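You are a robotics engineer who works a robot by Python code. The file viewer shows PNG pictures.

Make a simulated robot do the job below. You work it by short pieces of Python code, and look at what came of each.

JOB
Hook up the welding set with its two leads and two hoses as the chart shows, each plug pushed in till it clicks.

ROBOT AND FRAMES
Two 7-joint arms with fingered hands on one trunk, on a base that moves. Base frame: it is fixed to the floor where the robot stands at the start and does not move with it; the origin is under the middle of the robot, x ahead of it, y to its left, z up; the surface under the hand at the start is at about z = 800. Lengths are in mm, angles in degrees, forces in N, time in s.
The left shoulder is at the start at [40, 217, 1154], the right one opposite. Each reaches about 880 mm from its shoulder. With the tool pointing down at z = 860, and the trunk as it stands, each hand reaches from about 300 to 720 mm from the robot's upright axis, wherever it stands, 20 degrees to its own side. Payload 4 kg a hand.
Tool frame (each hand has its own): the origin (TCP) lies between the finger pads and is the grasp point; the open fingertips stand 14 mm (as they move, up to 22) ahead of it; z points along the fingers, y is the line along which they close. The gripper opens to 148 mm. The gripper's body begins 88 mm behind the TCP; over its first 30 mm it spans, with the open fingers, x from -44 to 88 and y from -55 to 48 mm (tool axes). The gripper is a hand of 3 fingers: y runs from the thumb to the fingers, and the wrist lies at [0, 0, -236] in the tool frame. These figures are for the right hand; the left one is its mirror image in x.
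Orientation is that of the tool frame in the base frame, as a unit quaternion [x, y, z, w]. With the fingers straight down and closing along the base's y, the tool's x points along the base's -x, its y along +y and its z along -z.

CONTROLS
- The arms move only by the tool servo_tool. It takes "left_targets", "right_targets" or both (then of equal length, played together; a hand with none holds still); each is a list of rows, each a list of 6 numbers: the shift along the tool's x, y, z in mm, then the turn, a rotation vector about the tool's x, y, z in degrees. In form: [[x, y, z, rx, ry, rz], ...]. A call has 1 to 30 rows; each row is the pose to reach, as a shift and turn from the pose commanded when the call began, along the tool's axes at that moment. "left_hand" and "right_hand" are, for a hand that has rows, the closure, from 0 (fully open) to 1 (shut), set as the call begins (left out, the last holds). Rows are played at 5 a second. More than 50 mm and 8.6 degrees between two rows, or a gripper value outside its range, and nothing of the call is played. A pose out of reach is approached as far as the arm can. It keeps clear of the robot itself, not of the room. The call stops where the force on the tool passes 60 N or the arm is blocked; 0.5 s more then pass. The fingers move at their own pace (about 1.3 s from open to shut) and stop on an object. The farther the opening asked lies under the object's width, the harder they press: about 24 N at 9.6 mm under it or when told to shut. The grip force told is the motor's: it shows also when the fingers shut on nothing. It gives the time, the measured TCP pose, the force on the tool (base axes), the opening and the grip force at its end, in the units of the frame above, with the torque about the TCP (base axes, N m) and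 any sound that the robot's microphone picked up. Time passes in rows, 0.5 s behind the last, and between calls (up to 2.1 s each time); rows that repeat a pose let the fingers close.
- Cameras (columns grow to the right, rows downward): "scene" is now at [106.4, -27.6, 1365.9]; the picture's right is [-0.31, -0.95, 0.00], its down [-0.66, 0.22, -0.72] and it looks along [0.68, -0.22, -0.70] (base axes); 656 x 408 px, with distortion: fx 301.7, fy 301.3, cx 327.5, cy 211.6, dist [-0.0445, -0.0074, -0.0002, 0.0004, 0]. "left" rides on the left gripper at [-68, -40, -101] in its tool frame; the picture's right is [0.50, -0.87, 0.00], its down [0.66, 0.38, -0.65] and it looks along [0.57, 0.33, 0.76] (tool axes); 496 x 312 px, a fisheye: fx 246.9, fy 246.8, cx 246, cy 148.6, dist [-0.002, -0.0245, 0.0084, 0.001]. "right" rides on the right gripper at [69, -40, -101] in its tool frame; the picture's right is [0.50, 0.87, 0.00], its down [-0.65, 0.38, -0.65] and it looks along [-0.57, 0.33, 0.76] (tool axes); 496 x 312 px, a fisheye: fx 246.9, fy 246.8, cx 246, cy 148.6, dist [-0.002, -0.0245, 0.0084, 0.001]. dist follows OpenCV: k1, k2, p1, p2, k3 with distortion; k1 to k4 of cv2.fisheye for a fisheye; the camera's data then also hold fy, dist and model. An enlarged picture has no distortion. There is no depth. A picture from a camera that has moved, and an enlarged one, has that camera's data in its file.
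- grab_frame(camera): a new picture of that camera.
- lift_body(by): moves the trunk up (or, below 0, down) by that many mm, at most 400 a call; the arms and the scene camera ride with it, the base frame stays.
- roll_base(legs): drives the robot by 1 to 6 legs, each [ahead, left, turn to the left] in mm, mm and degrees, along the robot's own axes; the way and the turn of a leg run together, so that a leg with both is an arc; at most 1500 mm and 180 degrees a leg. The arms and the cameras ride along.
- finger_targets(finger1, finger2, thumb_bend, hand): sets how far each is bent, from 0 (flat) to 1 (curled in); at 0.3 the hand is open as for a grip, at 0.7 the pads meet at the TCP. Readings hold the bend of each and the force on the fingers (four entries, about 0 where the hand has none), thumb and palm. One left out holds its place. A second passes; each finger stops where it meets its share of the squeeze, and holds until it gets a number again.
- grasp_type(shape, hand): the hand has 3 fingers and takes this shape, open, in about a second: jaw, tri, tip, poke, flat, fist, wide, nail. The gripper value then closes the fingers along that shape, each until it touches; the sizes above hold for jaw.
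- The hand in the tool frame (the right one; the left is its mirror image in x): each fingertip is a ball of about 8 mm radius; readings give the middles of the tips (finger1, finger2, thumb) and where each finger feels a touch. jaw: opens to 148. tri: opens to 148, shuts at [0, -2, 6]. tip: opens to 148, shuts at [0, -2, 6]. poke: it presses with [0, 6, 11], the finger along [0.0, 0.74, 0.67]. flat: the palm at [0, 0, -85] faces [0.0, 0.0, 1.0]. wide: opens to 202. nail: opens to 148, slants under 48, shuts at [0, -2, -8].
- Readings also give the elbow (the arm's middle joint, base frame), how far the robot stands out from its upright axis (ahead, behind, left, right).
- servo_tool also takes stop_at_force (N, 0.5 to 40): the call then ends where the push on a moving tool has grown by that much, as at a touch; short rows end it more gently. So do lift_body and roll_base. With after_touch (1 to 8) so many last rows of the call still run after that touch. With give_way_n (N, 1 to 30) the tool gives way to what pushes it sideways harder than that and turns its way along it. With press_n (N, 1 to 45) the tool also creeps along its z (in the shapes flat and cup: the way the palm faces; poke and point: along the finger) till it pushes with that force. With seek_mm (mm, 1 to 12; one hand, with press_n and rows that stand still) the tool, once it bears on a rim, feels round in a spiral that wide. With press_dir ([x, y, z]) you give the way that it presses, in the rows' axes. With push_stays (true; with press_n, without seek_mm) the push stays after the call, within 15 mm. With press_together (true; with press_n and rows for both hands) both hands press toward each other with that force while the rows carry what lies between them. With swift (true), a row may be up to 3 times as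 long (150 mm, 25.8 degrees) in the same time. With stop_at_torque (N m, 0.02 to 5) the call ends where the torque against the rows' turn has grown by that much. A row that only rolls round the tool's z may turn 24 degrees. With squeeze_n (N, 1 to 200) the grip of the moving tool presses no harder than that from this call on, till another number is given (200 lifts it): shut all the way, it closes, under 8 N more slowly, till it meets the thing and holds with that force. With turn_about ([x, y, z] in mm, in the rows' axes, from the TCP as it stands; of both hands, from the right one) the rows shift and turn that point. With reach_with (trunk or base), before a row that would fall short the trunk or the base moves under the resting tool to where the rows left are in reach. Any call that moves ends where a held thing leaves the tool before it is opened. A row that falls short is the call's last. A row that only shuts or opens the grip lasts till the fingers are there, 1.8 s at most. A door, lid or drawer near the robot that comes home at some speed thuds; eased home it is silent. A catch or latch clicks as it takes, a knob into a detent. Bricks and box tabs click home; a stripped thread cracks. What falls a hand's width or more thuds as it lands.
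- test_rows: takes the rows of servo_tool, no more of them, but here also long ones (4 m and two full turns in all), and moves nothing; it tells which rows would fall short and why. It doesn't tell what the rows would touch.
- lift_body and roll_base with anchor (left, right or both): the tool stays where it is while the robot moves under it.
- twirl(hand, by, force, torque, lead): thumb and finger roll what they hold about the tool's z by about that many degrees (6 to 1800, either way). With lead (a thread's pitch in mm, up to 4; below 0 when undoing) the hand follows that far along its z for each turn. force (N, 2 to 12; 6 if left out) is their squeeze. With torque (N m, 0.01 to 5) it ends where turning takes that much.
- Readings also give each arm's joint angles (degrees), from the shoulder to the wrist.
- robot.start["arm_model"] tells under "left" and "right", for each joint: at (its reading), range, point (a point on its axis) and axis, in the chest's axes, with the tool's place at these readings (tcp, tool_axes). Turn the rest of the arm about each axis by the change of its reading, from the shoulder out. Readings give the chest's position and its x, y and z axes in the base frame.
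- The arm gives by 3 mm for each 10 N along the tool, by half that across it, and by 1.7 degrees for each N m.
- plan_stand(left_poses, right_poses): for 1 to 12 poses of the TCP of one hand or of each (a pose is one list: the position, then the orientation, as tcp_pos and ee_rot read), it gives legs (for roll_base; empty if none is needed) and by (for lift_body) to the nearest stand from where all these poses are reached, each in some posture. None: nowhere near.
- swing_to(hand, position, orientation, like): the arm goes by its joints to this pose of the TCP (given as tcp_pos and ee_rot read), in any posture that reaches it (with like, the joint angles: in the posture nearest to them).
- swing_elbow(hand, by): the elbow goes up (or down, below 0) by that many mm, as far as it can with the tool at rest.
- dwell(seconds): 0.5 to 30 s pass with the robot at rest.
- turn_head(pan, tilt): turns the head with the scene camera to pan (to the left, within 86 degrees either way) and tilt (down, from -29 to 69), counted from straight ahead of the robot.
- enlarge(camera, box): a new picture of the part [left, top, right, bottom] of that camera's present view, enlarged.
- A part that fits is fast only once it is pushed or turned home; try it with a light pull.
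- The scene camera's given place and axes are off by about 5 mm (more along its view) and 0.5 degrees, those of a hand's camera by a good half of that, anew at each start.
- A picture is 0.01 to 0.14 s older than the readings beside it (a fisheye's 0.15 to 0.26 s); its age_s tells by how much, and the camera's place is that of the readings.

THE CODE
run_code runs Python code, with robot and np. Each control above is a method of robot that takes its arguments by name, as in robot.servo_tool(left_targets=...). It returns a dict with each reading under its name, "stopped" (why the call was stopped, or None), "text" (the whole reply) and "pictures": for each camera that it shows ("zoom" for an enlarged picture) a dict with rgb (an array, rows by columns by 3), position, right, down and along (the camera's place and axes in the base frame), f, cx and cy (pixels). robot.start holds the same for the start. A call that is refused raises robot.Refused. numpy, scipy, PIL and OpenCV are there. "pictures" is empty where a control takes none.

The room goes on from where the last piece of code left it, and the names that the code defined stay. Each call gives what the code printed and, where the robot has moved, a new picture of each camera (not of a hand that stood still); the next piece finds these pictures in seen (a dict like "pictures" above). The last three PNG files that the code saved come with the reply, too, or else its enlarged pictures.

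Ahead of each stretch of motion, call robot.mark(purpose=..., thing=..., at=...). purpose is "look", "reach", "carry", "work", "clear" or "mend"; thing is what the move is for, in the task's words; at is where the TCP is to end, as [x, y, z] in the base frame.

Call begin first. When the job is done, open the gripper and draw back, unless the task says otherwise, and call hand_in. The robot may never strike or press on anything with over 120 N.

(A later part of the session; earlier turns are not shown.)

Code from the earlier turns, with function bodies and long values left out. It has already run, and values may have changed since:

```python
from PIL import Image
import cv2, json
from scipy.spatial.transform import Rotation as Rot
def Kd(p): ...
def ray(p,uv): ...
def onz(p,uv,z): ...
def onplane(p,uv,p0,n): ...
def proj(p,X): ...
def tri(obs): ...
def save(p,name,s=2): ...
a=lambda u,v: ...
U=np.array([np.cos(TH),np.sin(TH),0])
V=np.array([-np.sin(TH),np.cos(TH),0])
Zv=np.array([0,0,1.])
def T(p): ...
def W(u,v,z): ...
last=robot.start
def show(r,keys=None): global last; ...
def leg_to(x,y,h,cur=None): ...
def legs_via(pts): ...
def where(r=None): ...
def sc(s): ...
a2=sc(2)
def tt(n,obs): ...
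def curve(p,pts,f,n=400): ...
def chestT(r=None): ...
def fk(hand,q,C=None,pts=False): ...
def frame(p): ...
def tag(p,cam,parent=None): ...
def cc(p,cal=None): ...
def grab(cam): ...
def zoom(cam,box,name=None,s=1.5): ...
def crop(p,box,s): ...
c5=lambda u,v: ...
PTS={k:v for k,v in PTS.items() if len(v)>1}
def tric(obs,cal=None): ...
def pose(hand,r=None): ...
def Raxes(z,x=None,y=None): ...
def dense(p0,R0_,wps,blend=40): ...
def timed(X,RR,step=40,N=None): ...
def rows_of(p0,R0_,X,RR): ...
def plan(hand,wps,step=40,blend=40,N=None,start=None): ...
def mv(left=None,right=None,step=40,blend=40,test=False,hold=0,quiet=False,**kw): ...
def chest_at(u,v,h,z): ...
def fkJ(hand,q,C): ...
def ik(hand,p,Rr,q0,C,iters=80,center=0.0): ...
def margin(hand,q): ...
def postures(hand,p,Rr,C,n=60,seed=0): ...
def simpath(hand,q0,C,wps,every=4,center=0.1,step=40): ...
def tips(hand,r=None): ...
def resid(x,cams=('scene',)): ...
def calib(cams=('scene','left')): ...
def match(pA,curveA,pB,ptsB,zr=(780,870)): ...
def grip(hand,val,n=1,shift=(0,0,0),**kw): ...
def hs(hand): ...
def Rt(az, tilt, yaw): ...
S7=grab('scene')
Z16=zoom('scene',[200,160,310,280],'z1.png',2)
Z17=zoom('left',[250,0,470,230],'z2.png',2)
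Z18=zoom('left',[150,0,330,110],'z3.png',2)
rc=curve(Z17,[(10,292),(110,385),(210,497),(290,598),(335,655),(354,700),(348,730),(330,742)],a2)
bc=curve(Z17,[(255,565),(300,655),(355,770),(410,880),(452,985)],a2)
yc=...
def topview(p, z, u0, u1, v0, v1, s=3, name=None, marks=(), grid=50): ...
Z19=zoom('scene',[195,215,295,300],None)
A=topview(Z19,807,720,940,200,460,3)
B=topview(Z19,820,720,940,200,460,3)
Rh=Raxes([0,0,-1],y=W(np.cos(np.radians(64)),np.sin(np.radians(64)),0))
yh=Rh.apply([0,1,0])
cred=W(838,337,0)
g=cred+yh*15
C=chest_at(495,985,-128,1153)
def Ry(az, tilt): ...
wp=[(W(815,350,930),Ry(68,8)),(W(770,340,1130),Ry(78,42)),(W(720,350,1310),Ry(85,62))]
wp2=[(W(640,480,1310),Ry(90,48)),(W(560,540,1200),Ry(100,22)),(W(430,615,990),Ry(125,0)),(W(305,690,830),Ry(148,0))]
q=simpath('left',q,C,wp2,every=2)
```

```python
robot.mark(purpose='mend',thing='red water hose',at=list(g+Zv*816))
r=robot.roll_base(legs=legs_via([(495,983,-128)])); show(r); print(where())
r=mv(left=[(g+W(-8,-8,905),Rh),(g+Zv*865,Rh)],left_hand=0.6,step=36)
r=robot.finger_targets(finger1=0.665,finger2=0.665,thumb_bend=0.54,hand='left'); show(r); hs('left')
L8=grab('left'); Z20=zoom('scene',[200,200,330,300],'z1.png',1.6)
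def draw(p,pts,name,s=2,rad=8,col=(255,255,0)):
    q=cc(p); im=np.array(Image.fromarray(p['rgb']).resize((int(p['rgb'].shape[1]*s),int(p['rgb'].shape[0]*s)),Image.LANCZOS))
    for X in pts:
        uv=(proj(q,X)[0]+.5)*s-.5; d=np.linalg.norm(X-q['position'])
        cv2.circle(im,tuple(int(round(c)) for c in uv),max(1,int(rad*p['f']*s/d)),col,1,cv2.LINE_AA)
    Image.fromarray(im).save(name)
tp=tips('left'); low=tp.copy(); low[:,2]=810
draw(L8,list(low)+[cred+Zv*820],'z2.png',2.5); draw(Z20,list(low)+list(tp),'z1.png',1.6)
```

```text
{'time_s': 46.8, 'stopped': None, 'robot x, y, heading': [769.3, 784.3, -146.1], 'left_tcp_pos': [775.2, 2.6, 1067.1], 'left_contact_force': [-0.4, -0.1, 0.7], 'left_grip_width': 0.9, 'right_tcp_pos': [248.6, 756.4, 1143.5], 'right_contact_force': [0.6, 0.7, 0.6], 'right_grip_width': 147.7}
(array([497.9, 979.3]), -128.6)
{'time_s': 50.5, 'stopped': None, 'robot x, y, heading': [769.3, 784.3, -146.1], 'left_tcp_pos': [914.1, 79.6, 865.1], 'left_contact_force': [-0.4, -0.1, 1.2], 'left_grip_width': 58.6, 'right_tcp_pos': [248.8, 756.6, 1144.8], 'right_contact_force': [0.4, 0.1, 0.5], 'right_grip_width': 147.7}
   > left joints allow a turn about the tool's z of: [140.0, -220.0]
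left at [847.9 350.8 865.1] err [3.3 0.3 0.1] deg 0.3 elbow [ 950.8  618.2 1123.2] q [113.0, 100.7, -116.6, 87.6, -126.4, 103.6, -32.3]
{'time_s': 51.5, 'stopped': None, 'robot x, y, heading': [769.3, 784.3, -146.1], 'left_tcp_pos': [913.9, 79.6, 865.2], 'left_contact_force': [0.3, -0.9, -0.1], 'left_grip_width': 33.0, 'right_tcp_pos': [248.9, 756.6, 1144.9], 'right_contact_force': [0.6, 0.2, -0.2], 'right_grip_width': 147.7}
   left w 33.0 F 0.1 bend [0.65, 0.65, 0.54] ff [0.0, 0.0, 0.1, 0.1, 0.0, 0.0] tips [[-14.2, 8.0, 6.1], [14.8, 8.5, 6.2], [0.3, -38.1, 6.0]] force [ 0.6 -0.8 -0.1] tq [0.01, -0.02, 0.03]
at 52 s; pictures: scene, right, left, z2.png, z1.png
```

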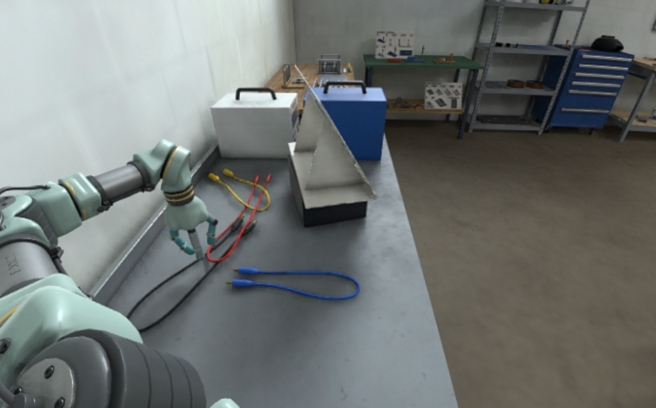

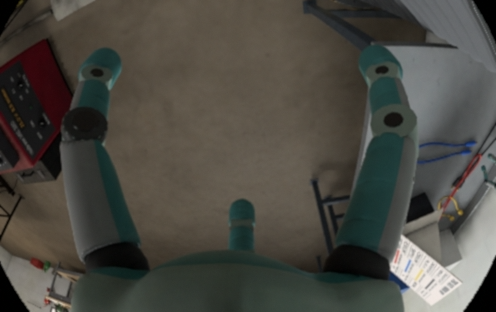

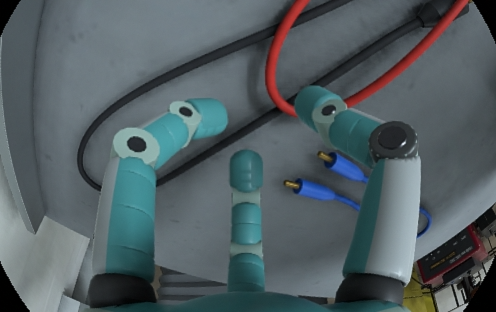

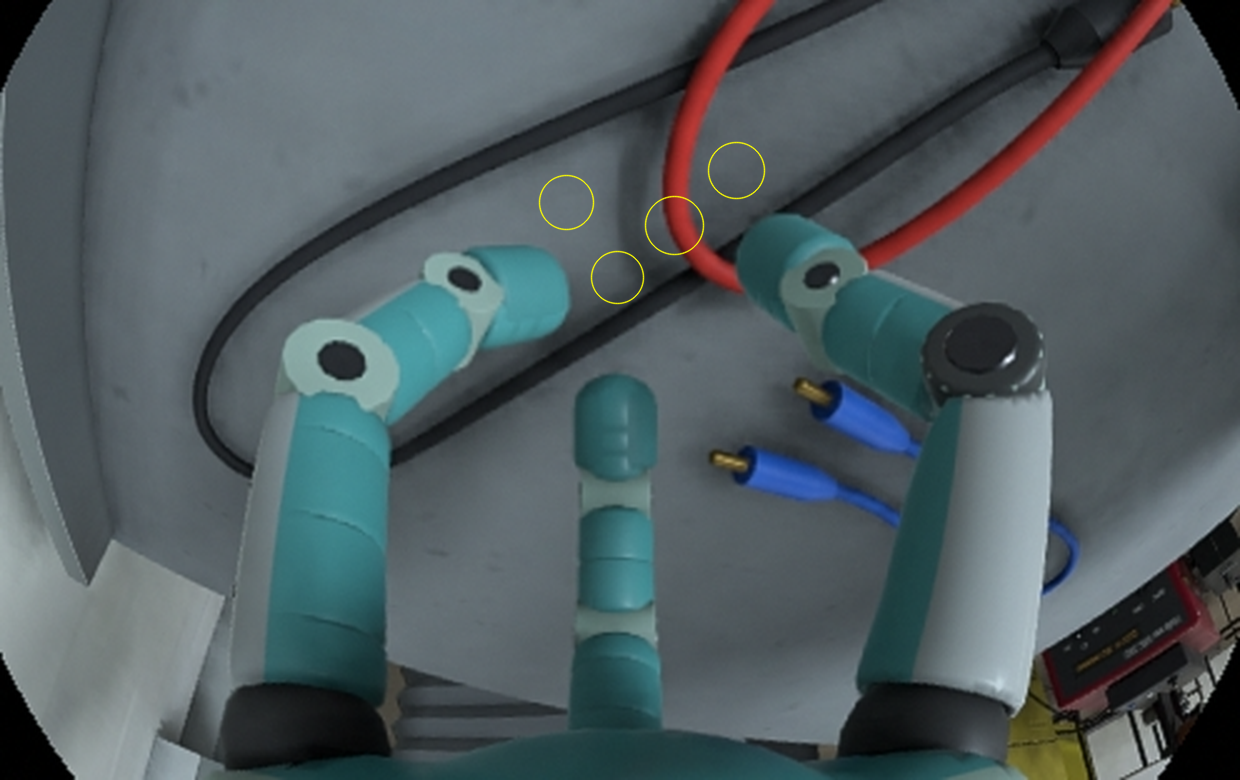

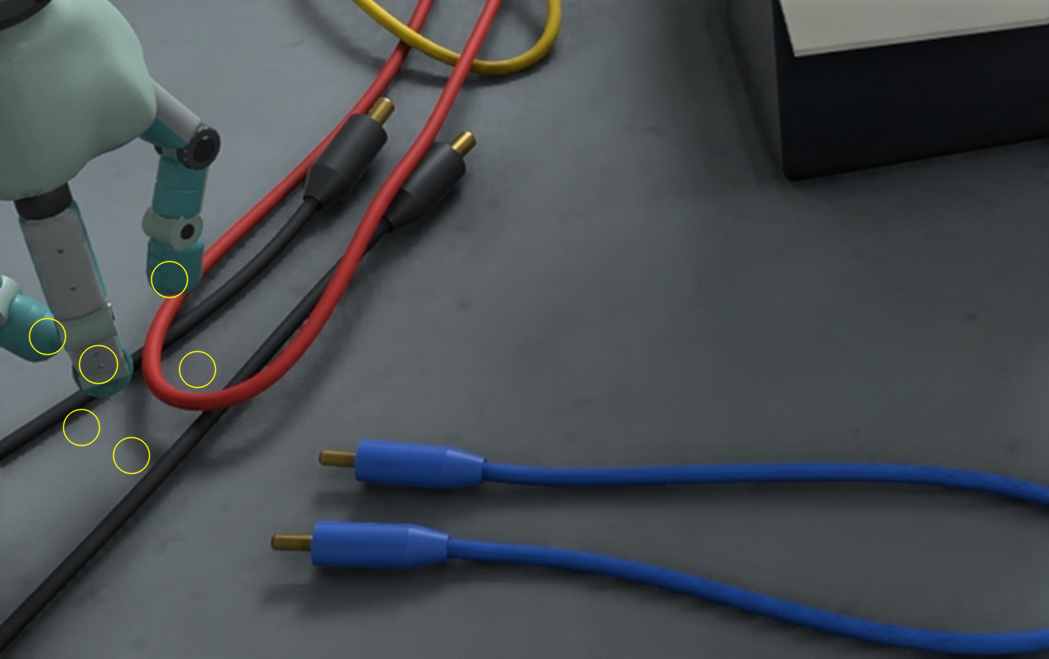

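```python
p,Rr=pose('left'); tgt=p+W(2,-3,0); 
r=mv(left=[(np.r_[tgt[:2],826],Rh)],step=18,quiet=True)
r=mv(left=[(np.r_[tgt[:2],811],Rh)],step=4,stop_at_force=3); hs('left'); print([T(t) for t in tips('left')])
r=grip('left',1.0,n=1)
r=mv(left=[(W(832,350,880),Rh)],step=20); hs('left')
Z21=zoom('scene',[170,200,270,290],'z1.png',1.6); L9=zoom('left',[170,60,330,220],'z2.png',1.5)
```

```text
left at [849.  347.3 826.9] err [-0.7 -0.5  0.9] deg 0.5 elbow [ 946.   611.6 1123.5] q [111.8, 99.3, -123.7, 85.0, -119.3, 91.9, -27.9]
{'time_s': 54.5, 'stopped': "stopped in row 6 (left hand): the force on the tool changed by as much as was asked; the commanded pose now lies on the row's line, as far along as the tool got", 'robot x, y, heading': [769.3, 784.3, -146.1], 'left_tcp_pos': [913.8, 76.9, 815.6], 'left_contact_force': [0.1, 0.4, 1.2], 'left_grip_width': 32.3, 'right_tcp_pos': [248.8, 756.1, 1144.7], 'right_contact_force': [-0.2, -0.2, 0.0], 'right_grip_width': 147.7}
   > left joints allow a turn about the tool's z of: [140.0, -200.0]
   > stopped in row 6 (left hand): the force on the tool changed by as much as was asked; the commanded pose now lies on the row's line, as far along as the tool got
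left at [848.4 348.1 815.6] err [-1.3  0.4  4.6] deg 0.2 elbow [ 942.9  607.4 1131.2] q [109.2, 98.0, -125.2, 84.0, -116.1, 87.1, -26.6]
   left w 32.3 F 0.5 bend [0.66, 0.66, 0.54] ff [0.8, 0.1, 0.0, 0.0, 0.0, 0.0] tips [[-12.8, 8.0, 5.6], [13.0, 7.6, 5.7], [0.3, -38.1, 6.0]] force [-0.   0.4  1.2] tq [-0.01, 0.01, -0.02]
[array([863.4, 349.7, 810. ]), array([840.1, 360.7, 809.9]), array([831.3, 314.1, 809.6])]
{'time_s': 56.5, 'stopped': None, 'robot x, y, heading': [769.3, 784.3, -146.1], 'left_tcp_pos': [912.1, 76.8, 818.5], 'left_contact_force': [-0.4, 2.6, 4.4], 'left_grip_width': 0.2, 'right_tcp_pos': [248.8, 756.9, 1144.7], 'right_contact_force': [0.1, 0.9, -0.1], 'right_grip_width': 147.7}
   > left joints allow a turn about the tool's z of: [140.0, -200.0]
   left w 0.2 F 23.4 bend [0.7, 0.7, 0.68] ff [0.1, 0.0, 0.0, 0.0, 0.0, 0.0] tips [[-4.5, 1.6, 7.8], [4.6, 3.1, 7.2], [-0.2, -14.2, 6.3]] force [-1.2  2.4  4.4] tq [0.07, -0.03, -0.06]
{'time_s': 58.2, 'stopped': None, 'robot x, y, heading': [769.3, 784.3, -146.1], 'left_tcp_pos': [898.0, 83.4, 877.0], 'left_contact_force': [-0.3, 0.2, -0.3], 'left_grip_width': 0.2, 'right_tcp_pos': [248.8, 756.6, 1144.9], 'right_contact_force': [0.2, -0.1, -1.1], 'right_grip_width': 147.7}
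   > left joints allow a turn about the tool's z of: [140.0, -220.0]
left at [831.4 349.6 877. ] err [-0.6 -0.4 -3. ] deg 0.2 elbow [ 948.5  614.2 1133.9] q [108.2, 99.8, -111.9, 89.7, -125.0, 103.2, -29.2]
   left w 0.2 F 23.5 bend [0.71, 0.71, 0.67] ff [0.1, 0.0, 0.0, 0.0, 0.0, 0.0] tips [[-3.7, -0.4, 7.1], [3.0, -1.1, 7.6], [0.0, -12.0, 5.2]] force [-0.3  0.1 -0.3] tq [0.0, 0.02, 0.0]
at 58 s; pictures: scene, left, z1.png, z2.png
```

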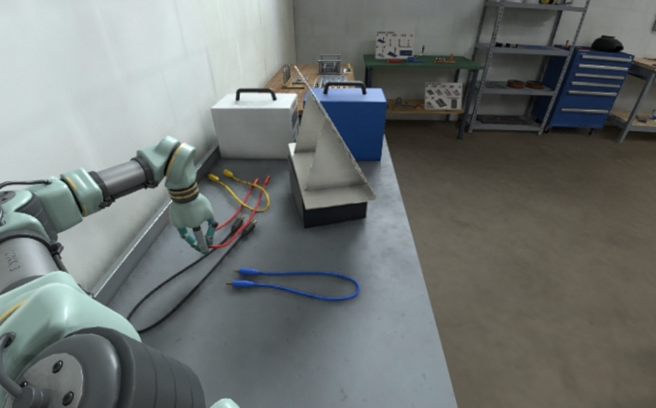

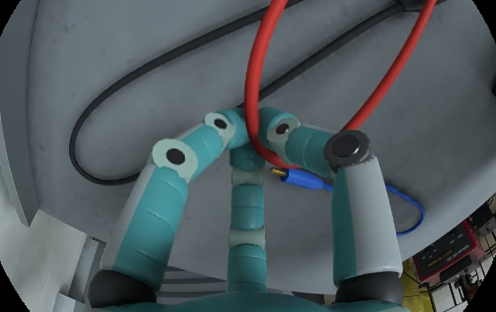

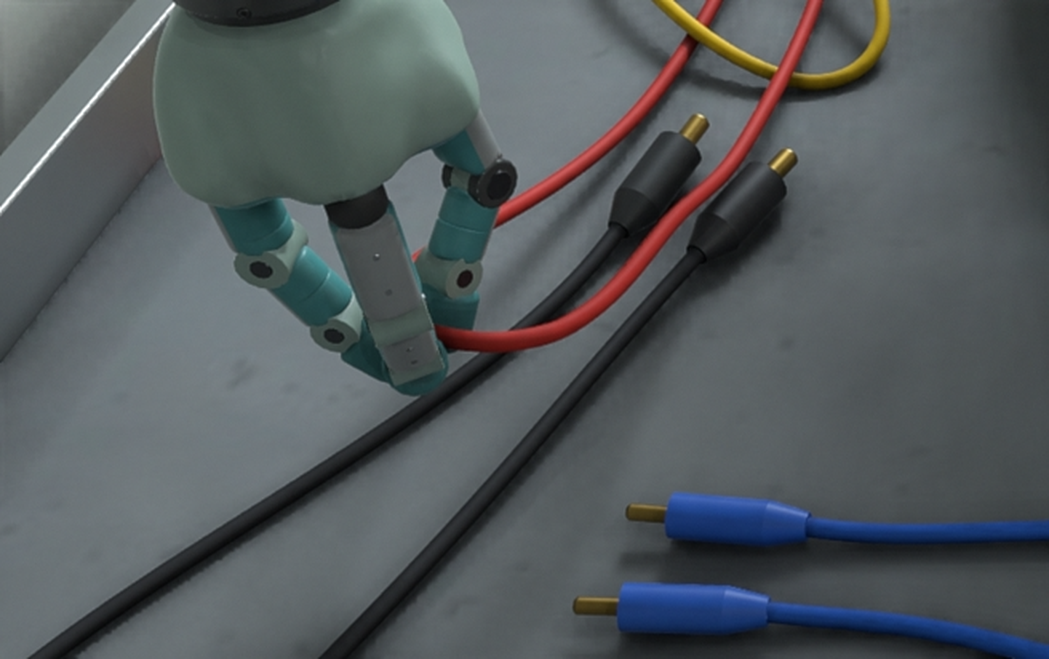

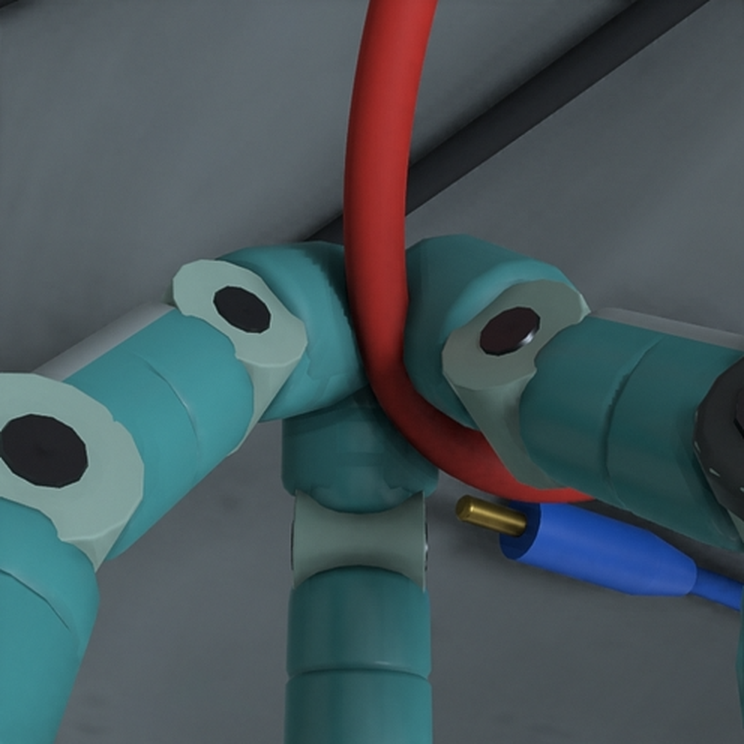

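```python
robot.mark(purpose='carry',thing='red water hose',at=list(W(310,690,830)))
wp=[(W(815,340,950),Ry(68,12)),(W(785,310,1130),Ry(78,46)),(W(755,300,1250),Ry(84,62))]
mv(left=wp,test=True)
r=mv(left=wp,step=24); hs('left')
S8=grab('scene'); Z15=zoom('scene',[150,40,390,300],'z1.png',1.6)
```

```text
11 rows; every row is in reach
left fingertips at the last pose, as now bent (base frame): [[812.0, 53.0, 1245.0], [806.0, 56.0, 1245.0], [807.0, 51.0, 1257.0]]
{'time_s': 62.3, 'stopped': None, 'robot x, y, heading': [769.3, 784.3, -146.1], 'left_tcp_pos': [810.0, 58.8, 1249.0], 'left_contact_force': [-0.6, 0.0, -0.3], 'left_grip_width': 0.2, 'right_tcp_pos': [249.0, 756.5, 1144.9], 'right_contact_force': [-1.2, 0.0, -0.3], 'right_grip_width': 147.7}
   > left joints allow a turn about the tool's z of: [180.0, -170.0]
left at [ 754.8  299.7 1249. ] err [-0.2 -0.3 -1. ] deg 0.2 elbow [ 942.3  605.5 1147.3] q [126.8, 97.5, -74.8, 116.9, -154.3, 114.1, -0.7]
   left w 0.2 F 24.5 bend [0.71, 0.72, 0.67] ff [0.0, 0.0, 0.0, 0.0, 0.0, 0.0] tips [[-3.8, -0.3, 7.0], [3.1, -1.8, 6.7], [0.0, -12.0, 5.2]] force [-0.6 -0.2 -0.3] tq [0.05, 0.03, 0.02]
at 64 s; pictures: scene, left, z1.png
```

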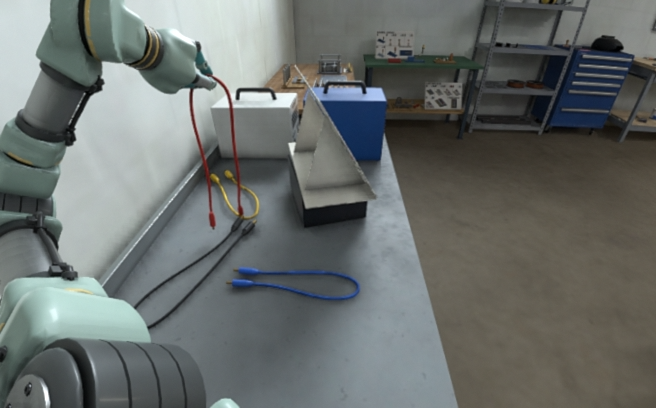

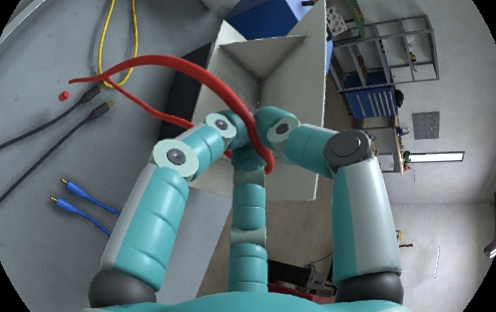

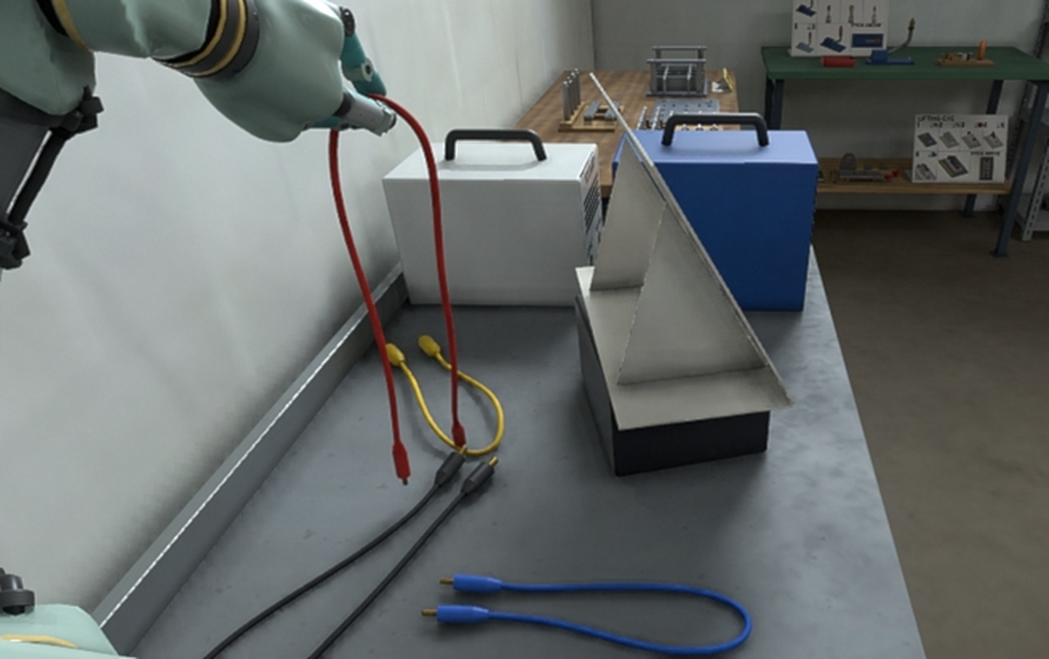

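```python
C=chestT(); C[2,3]+=170
for wpA in ([(W(735,400,1370),Ry(60,40)),(W(700,500,1330),Rt(-90,15,-85))],[(W(735,400,1370),Ry(100,40)),(W(700,500,1330),Rt(-90,15,50))]):
    q=simpath('left',last['left_joint angles'],C,wpA,every=3); print()
    yaw=-85 if wpA[0][1].apply([0,1,0])@U>0 else 50
    wpB=[(W(600,500,1210),Rt(-90,5,yaw)),(W(430,500,980),Rt(-90,0,yaw)),(W(300,500,835),Rt(-90,0,yaw))]
    q=simpath('left',q,C,wpB,every=3); print('-----')
```

```text
0 tcp [ 758.  314. 1415.] err 0 q [ 126.   98.  -73.  117. -152.  117.   -4.] elb [ 941.  606. 1318.] wr [ 788.  515. 1534.]
3 tcp [ 740.  381. 1380.] err 0 q [ 123.   99.  -65.  116. -140.  133.  -24.] elb [ 945.  613. 1319.] wr [ 809.  531. 1549.]
6 tcp [ 726.  427. 1359.] err 0 q [ 111.   97.  -53.  117. -142.  150.  -48.] elb [ 941.  606. 1334.] wr [ 791.  534. 1558.]
9 tcp [ 713.  462. 1345.] err 0 q [  71.   96.  -16.  120. -146.  162.  -70.] elb [ 936.  602. 1360.] wr [ 753.  543. 1563.]
12 tcp [ 702.  495. 1332.] err 0 q [  37.  103.    9.  126. -129.  151.  -71.] elb [ 935.  616. 1409.] wr [ 707.  558. 1559.]
13 tcp [ 700.  500. 1330.] err 0 q [  35.  104.   10.  127. -126.  148.  -71.] elb [ 935.  620. 1419.] wr [ 700.  561. 1558.]

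0 tcp [ 688.  500. 1315.] err 0 q [  30.  103.   12.  128. -124.  145.  -66.] elb [ 930.  611. 1415.] wr [ 688.  556. 1544.]
3 tcp [ 615.  500. 1227.] err 0 q [  -8.  105.   30.  133. -110.  116.  -37.] elb [ 889.  566. 1425.] wr [ 615.  527. 1462.]
6 tcp [ 545.  500. 1136.] err 0 q [ -38.  115.   37.  134. -107.   88.  -14.] elb [ 815.  517. 1445.] wr [ 545.  514. 1372.]
9 tcp [ 477.  500. 1044.] err 0 q [ -60.  130.   39.  127. -110.   68.    3.] elb [ 712.  471. 1428.] wr [ 478.  506. 1280.]
12 tcp [407. 500. 954.] err 60 q [ -65.  146.   31.  113. -104.   46.   15.] elb [ 608.  465. 1431.] wr [ 417.  483. 1228.]
15 tcp [331. 500. 869.] err 225 q [ -65.  146.   34.  102. -103.   40.   21.] elb [ 607.  466. 1431.] wr [ 399.  432. 1248.]
17 tcp [300. 500. 835.] err 288 q [ -65.  146.   34.   98. -104.   37.   24.] elb [ 607.  466. 1432.] wr [ 397.  415. 1255.]
-----
0 tcp [ 757.  317. 1413.] err 0 q [ 125.   96.  -72.  119. -158.  122.   -1.] elb [ 936.  600. 1324.] wr [ 771.  518. 1534.]
3 tcp [ 736.  397. 1372.] err 0 q [  41.  100.    6.  125. -158.  148.   10.] elb [ 934.  608. 1393.] wr [ 711.  548. 1551.]
6 tcp [ 718.  448. 1351.] err 0 q [  31.  105.   12.  126. -141.  148.   37.] elb [ 932.  619. 1426.] wr [ 695.  555. 1560.]
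9 tcp [ 702.  494. 1333.] err 0 q [  33.  104.   12.  127. -130.  151.   59.] elb [ 933.  616. 1418.] wr [ 698.  560. 1559.]
10 tcp [ 700.  500. 1330.] err 0 q [  35.  104.   11.  127. -128.  150.   63.] elb [ 934.  617. 1416.] wr [ 700.  561. 1558.]

0 tcp [ 688.  500. 1315.] err 0 q [  30.  102.   13.  128. -125.  147.   68.] elb [ 929.  608. 1412.] wr [ 688.  556. 1544.]
3 tcp [ 615.  500. 1227.] err 0 q [  -9.  104.   31.  133. -110.  117.   98.] elb [ 889.  565. 1423.] wr [ 615.  527. 1462.]
6 tcp [ 545.  500. 1136.] err 0 q [ -38.  115.   37.  134. -108.   88.  121.] elb [ 815.  516. 1443.] wr [ 545.  514. 1372.]
9 tcp [ 477.  500. 1044.] err 0 q [ -60.  129.   39.  127. -110.   69.  138.] elb [ 712.  471. 1427.] wr [ 478.  506. 1280.]
12 tcp [407. 500. 954.] err 61 q [ -65.  146.   32.  113. -104.   46.  150.] elb [ 608.  465. 1431.] wr [ 416.  483. 1229.]
15 tcp [331. 500. 869.] err 226 q [ -65.  146.   34.  102. -104.   40.  156.] elb [ 607.  466. 1432.] wr [ 397.  433. 1250.]
17 tcp [300. 500. 835.] err 289 q [ -65.  146.   35.   98. -104.   38.  158.] elb [ 607.  466. 1432.] wr [ 394.  416. 1257.]
-----
at 64 s; pictures: none, as the robot has not moved
```

```python
C=chestT(); C[2,3]+=100; C[:3,3]+=W(-20,195,0)
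for wpB in ([(W(690,497,1280),Ry(84,48)),(W(560,497,1120),Ry(60,20)),(W(420,497,960),Ry(25,0)),(W(300,497,835),Ry(0,0))],[(W(690,497,1280),Ry(90,48)),(W(560,497,1120),Ry(115,20)),(W(420,497,960),Ry(150,0)),(W(300,497,835),Ry(175,0))]):
    q=simpath('left',last['left_joint angles'],C,wpB,every=3); print('-----')
```

```text
0 tcp [ 729.  498. 1335.] err 0 q [ 125.   97.  -75.  117. -154.  116.    1.] elb [ 916.  795. 1253.] wr [ 751.  699. 1456.]
3 tcp [ 660.  497. 1243.] err 0 q [ 117.   91.  -82.  115. -146.  116.    6.] elb [ 893.  766. 1269.] wr [ 688.  651. 1419.]
6 tcp [ 588.  497. 1154.] err 0 q [ 109.   82.  -90.  108. -132.  106.    4.] elb [ 855.  730. 1279.] wr [ 628.  592. 1366.]
9 tcp [ 513.  497. 1066.] err 0 q [ 100.   70.  -95.   97. -123.   98.   -6.] elb [ 785.  683. 1277.] wr [ 545.  541. 1296.]
12 tcp [437. 497. 980.] err 0 q [  92.   53. -100.   80. -117.   95.  -24.] elb [ 681.  648. 1254.] wr [ 445.  504. 1215.]
15 tcp [358. 497. 896.] err 0 q [  83.   37. -100.   60. -114.   88.  -41.] elb [ 581.  648. 1207.] wr [ 358.  497. 1132.]
18 tcp [300. 497. 835.] err 0 q [  76.   21. -100.   36. -110.   84.  -61.] elb [ 493.  678. 1161.] wr [ 300.  497. 1071.]
-----
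0 tcp [ 729.  498. 1335.] err 0 q [ 124.   96.  -75.  118. -156.  117.    1.] elb [ 915.  793. 1254.] wr [ 746.  699. 1456.]
3 tcp [ 660.  497. 1243.] err 0 q [ 116.   86.  -83.  117. -161.  130.   18.] elb [ 873.  746. 1282.] wr [ 648.  653. 1419.]
6 tcp [ 588.  497. 1154.] err 0 q [ 108.   73.  -91.  108. -153.  130.   41.] elb [ 807.  697. 1294.] wr [ 556.  595. 1366.]
9 tcp [ 513.  497. 1066.] err 0 q [  94.   61.  -88.   94. -142.  121.   65.] elb [ 737.  662. 1269.] wr [ 485.  544. 1296.]
12 tcp [437. 497. 980.] err 0 q [  81.   51.  -81.   78. -135.  111.   85.] elb [ 670.  648. 1216.] wr [ 430.  505. 1215.]
15 tcp [358. 497. 896.] err 0 q [  72.   36.  -76.   60. -136.  103.  102.] elb [ 586.  656. 1162.] wr [ 358.  497. 1132.]
18 tcp [300. 497. 835.] err 0 q [  69.   21.  -74.   36. -136.   94.  109.] elb [ 497.  685. 1134.] wr [ 300.  497. 1071.]
-----
at 64 s; pictures: none, as the robot has not moved
```

```python
r=robot.lift_body(by=100); show(r)
(u,v),h=where()
r=robot.roll_base(legs=legs_via([(u-20,v+200,h)])); show(r); print(where(),T(pose('left')[0]))
S9=grab('scene'); save(S9,'s9.png',2); L9=grab('left'); R9=grab('right')
```

```text
{'time_s': 69.3, 'stopped': None, 'robot x, y, heading': [769.3, 784.3, -146.1], 'left_tcp_pos': [809.8, 58.7, 1349.3], 'left_contact_force': [0.0, -0.2, -1.1], 'left_grip_width': 0.2, 'right_tcp_pos': [246.4, 757.2, 1243.6], 'right_contact_force': [0.6, 0.4, 0.0], 'right_grip_width': 147.7}
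{'time_s': 72.1, 'stopped': None, 'robot x, y, heading': [810.3, 982.7, -145.7], 'left_tcp_pos': [855.4, 245.7, 1343.1], 'left_contact_force': [0.6, 0.3, -1.7], 'left_grip_width': 0.2, 'right_tcp_pos': [289.6, 940.2, 1244.7], 'right_contact_force': [0.9, -0.9, 0.1], 'right_grip_width': 147.7}
(array([ 477.3, 1180.9]), -128.2) [ 741.9  491.6 1343.1]
at 75 s; pictures: scene, right, left, s9.png
```

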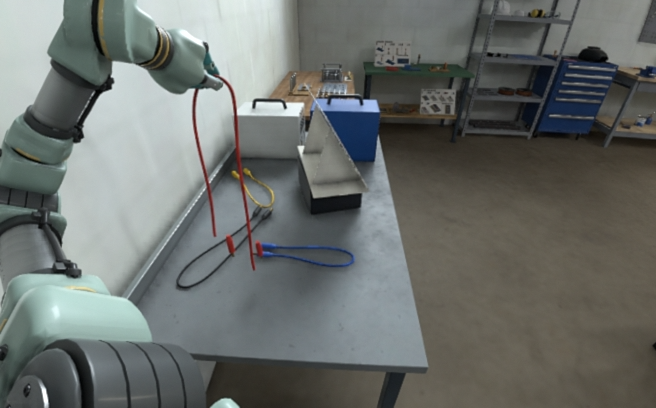

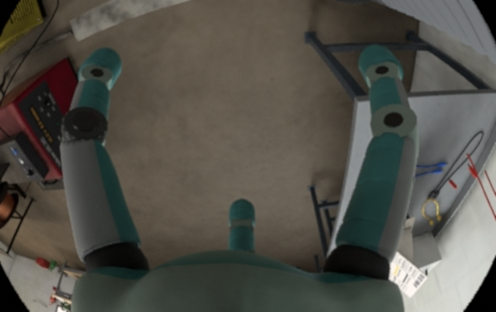

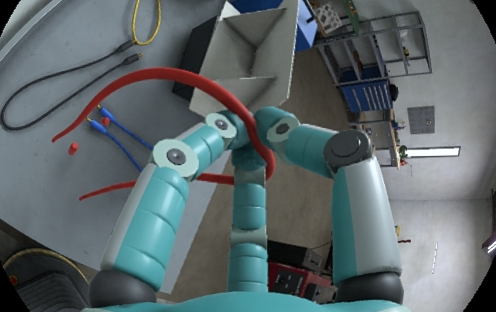

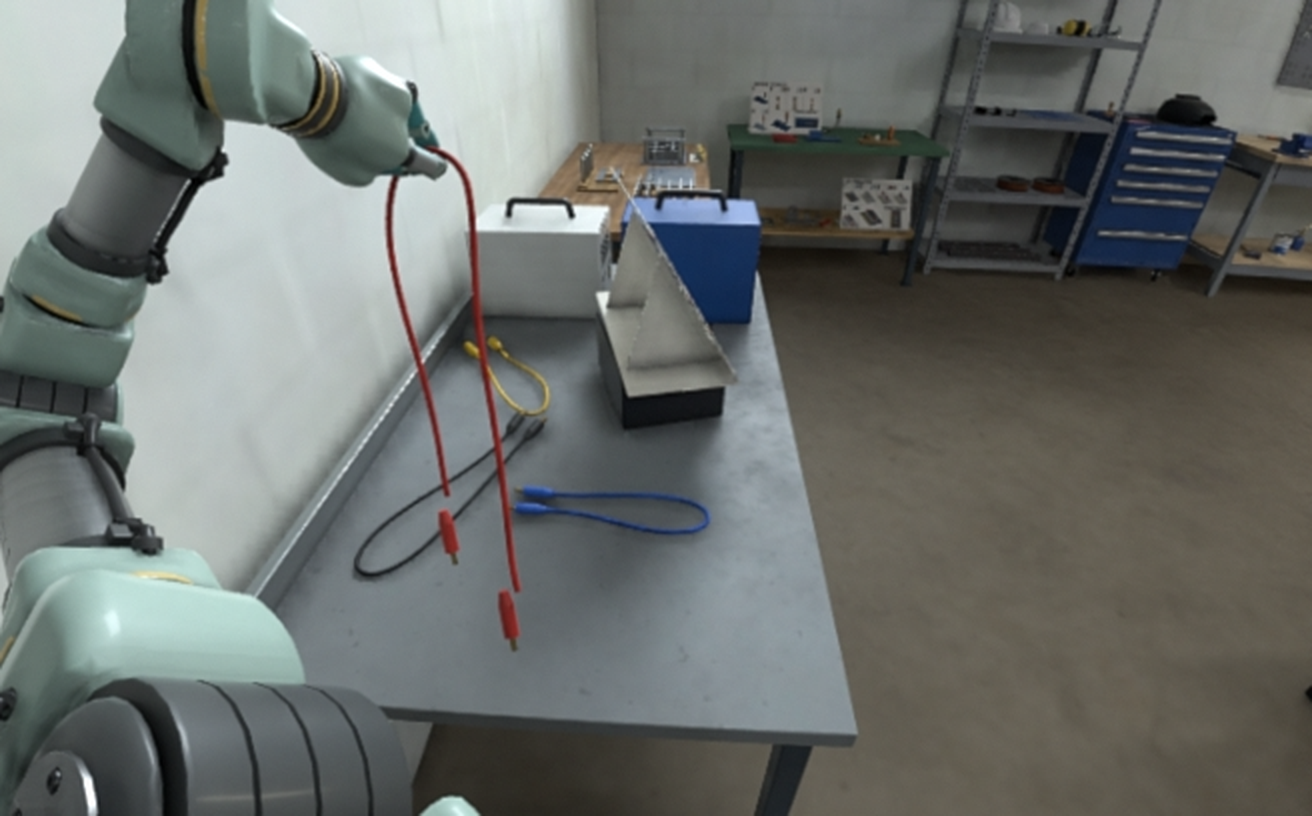

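```python
ims=[]
for i in range(3):
    p=grab('scene'); ims.append(np.array(crop(p,(150,150,350,380),2)))
    if i<2: r=robot.dwell(seconds=0.7 if i==0 else 2.0); print(r['time_s'])
Image.fromarray(np.hstack(ims)).save('z1.png'); last=r
```

```text
79.0
81.9
at 83 s; pictures: scene, z1.png
```

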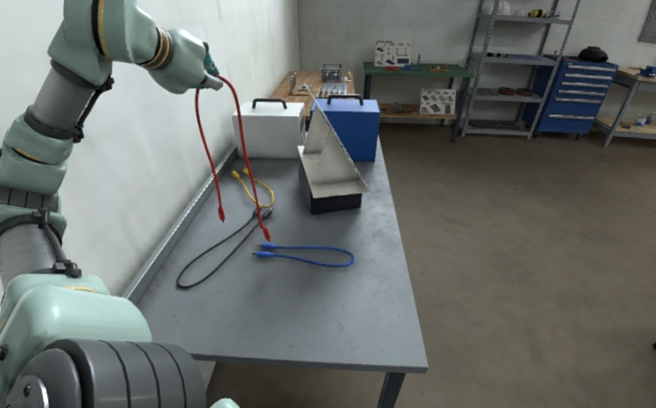

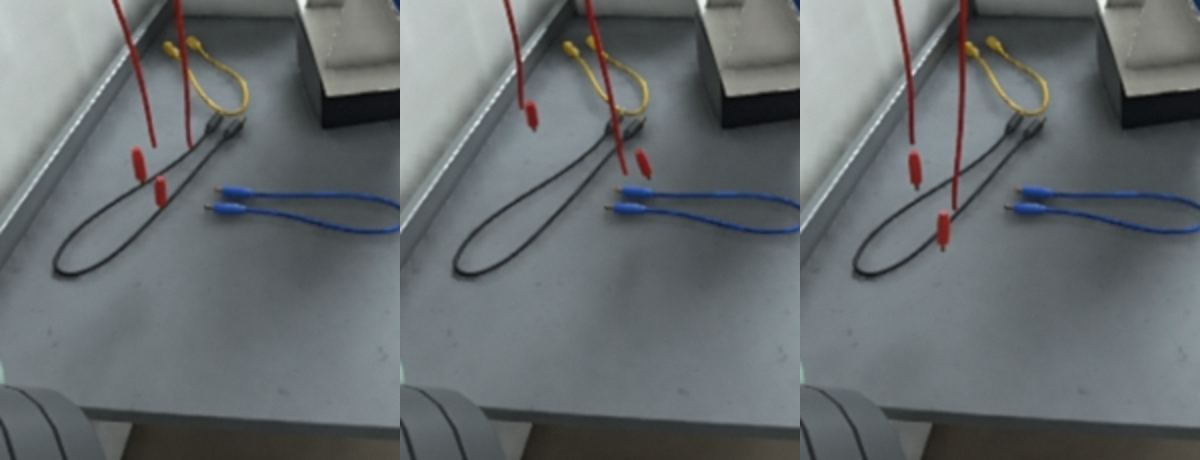

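```python
r=mv(left=[(W(735,520,1300),Ry(88,55)),(W(715,520,1255),Ry(92,48))],step=9)
p=grab('scene'); crop(p,(150,120,380,380),3).save('z1.png')
```

```text
{'time_s': 89.8, 'stopped': None, 'robot x, y, heading': [810.3, 982.7, -145.7], 'left_tcp_pos': [835.3, 282.7, 1257.0], 'left_contact_force': [0.6, -0.6, 0.3], 'left_grip_width': 0.2, 'right_tcp_pos': [291.5, 949.0, 1245.8], 'right_contact_force': [0.3, 0.1, 0.1], 'right_grip_width': 147.7}
   > left joints allow a turn about the tool's z of: [180.0, -160.0]
left at [ 711.6  520.8 1257. ] err [-3.4  0.8  2. ] deg 0.4 elbow [ 907.   793.6 1262.8] q [118.1, 93.9, -80.1, 122.9, -160.7, 127.0, 11.0]
at 91 s; pictures: scene, left, z1.png
```

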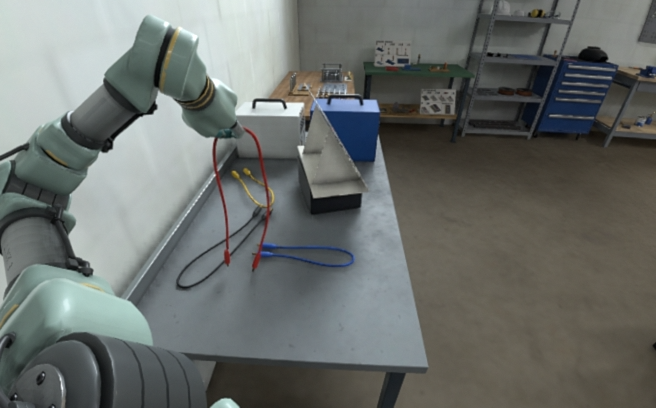

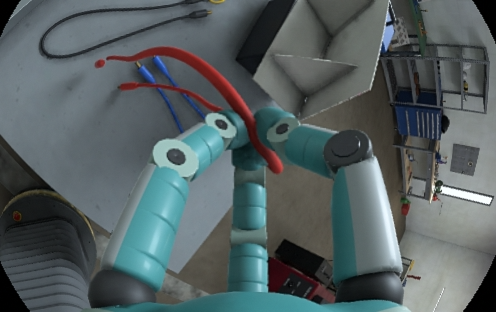

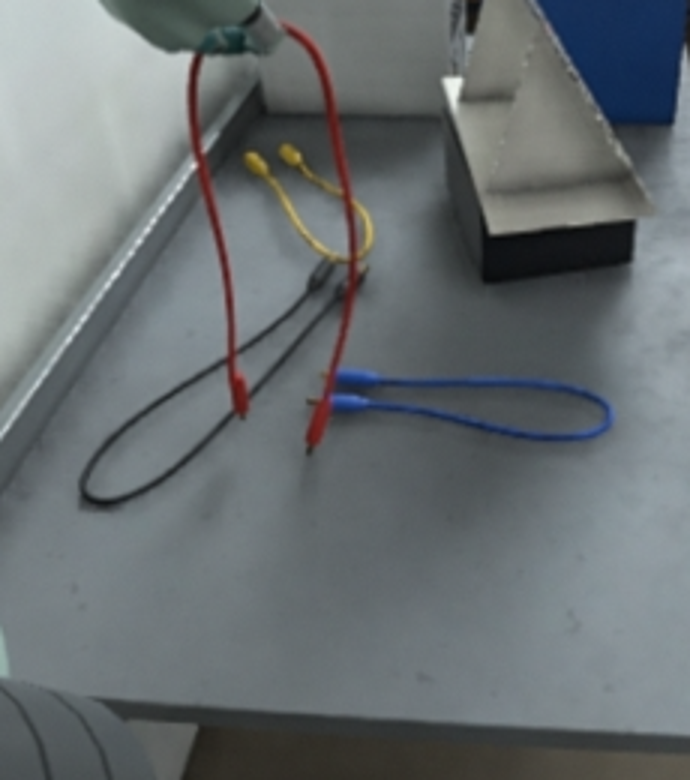

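```python
print(T(onz(cc(p),(150+309/3,120+452/3),803)))
wp=[(W(620,525,1190),Ry(108,30)),(W(520,522,1090),Ry(128,12)),(W(400,518,950),Ry(158,0)),(W(305,512,826),Ry(176,0))]
mv(left=wp,test=True)
r=mv(left=wp,step=28)
p=grab('scene'); topview(p,810,250,1060,50,760,1.2,'z2.png',grid=100);
```

```text
[747.3 466.3 803. ]
17 rows; every row is in reach
left fingertips at the last pose, as now bent (base frame): [[447.0, 399.0, 817.0], [445.0, 393.0, 818.0], [456.0, 391.0, 819.0]]
{'time_s': 100.0, 'stopped': None, 'robot x, y, heading': [810.3, 982.7, -145.7], 'left_tcp_pos': [445.9, 396.1, 823.9], 'left_contact_force': [-0.5, -0.7, 0.1], 'left_grip_width': 0.2, 'right_tcp_pos': [289.1, 947.4, 1243.7], 'right_contact_force': [-0.2, 0.2, -0.1], 'right_grip_width': 147.7}
   > left joints allow a turn about the tool's z of: [290.0, -70.0]
left at [306.2 511.9 823.9] err [ 1.2 -0.1 -2.1] deg 0.2 elbow [ 506.6  695.2 1123.1] q [66.3, 21.1, -70.4, 39.2, -141.2, 95.3, 111.5]
at 100 s; pictures: scene, left, z2.png
```

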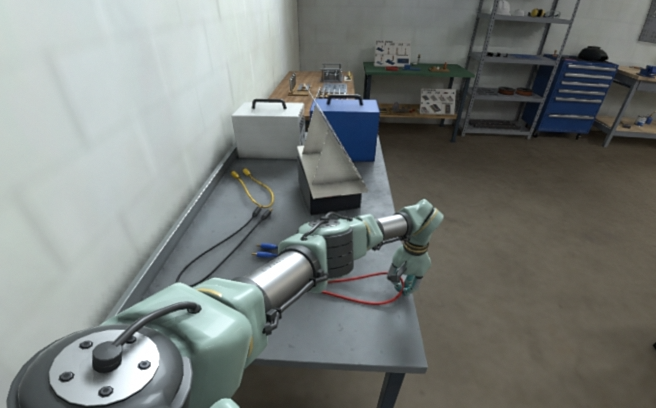

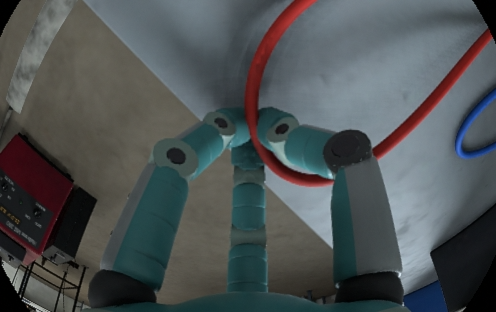

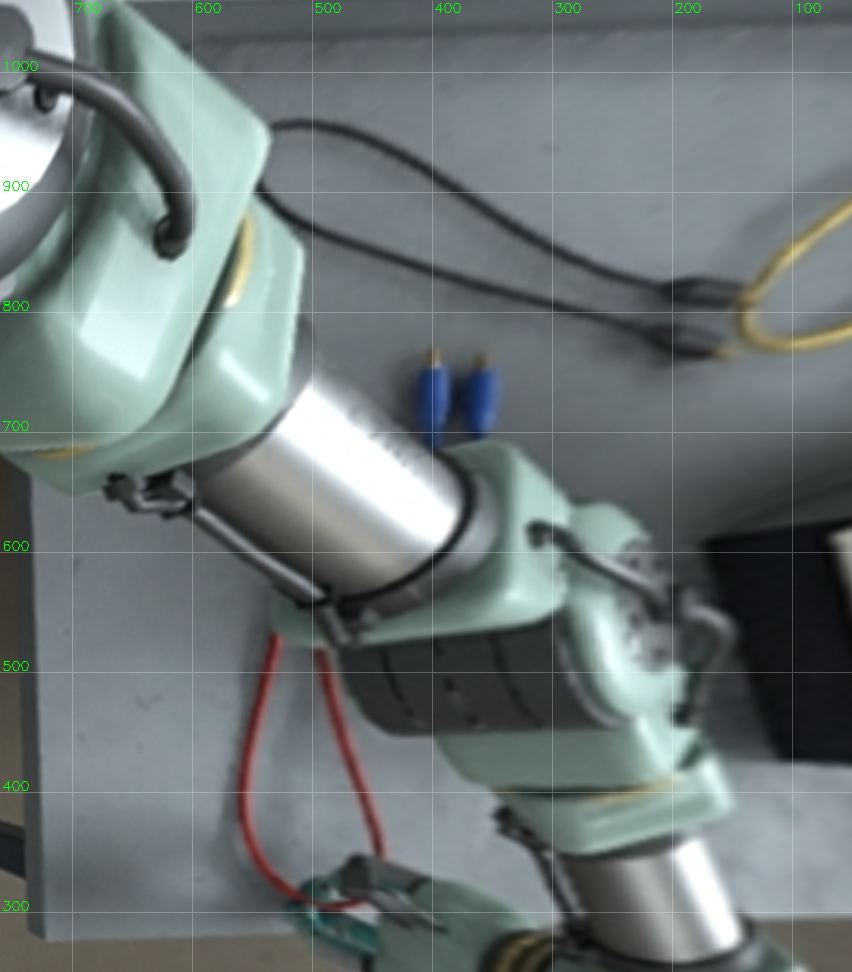

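```python
robot.mark(purpose='clear',thing='red water hose',at=list(W(480,520,1060)))
r=grip('left',0.6,n=1)
r=mv(left=[(W(312,512,900),Ry(176,0)),(W(480,490,1020),Ry(130,5)),(W(760,420,1060),Ry(90,12))],step=40)
S10=grab('scene'); topview(S10,810,250,1060,-200,760,1.0,'z2.png',grid=100);
Z22=zoom('scene',[215,155,305,235],'z1.png',1.6)
```

```text
{'time_s': 101.5, 'stopped': None, 'robot x, y, heading': [810.3, 982.7, -145.7], 'left_tcp_pos': [445.4, 396.4, 824.0], 'left_contact_force': [0.9, -0.3, -0.3], 'left_grip_width': 60.9, 'right_tcp_pos': [289.1, 947.4, 1243.7], 'right_contact_force': [-0.6, 0.6, 0.3], 'right_grip_width': 147.7}
   > left joints allow a turn about the tool's z of: [290.0, -70.0]
   left w 60.9 F 0.1 bend [0.54, 0.54, 0.53] ff [0.0, 0.0, 0.0, 0.1, 0.0, 0.1] tips [[-33.1, 18.4, 5.9], [33.4, 19.4, 5.8], [-0.2, -37.8, 6.2]] force [ 0.9 -0.  -0.3] tq [-0.05, -0.03, -0.05]
{'time_s': 105.9, 'stopped': None, 'robot x, y, heading': [810.3, 982.7, -145.7], 'left_tcp_pos': [849.5, 172.4, 1057.8], 'left_contact_force': [0.6, -0.2, 0.0], 'left_grip_width': 60.9, 'right_tcp_pos': [291.1, 948.7, 1246.2], 'right_contact_force': [0.0, 0.4, -0.5], 'right_grip_width': 147.7}
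   > left joints allow a turn about the tool's z of: [160.0, -180.0]
left at [ 758.3  419.9 1057.8] err [-1.7 -0.1 -2.2] deg 0.2 elbow [ 852.3  732.8 1262.6] q [93.6, 81.5, -87.2, 70.9, -129.6, 103.0, -4.9]
at 106 s; pictures: scene, left, z2.png, z1.png
```

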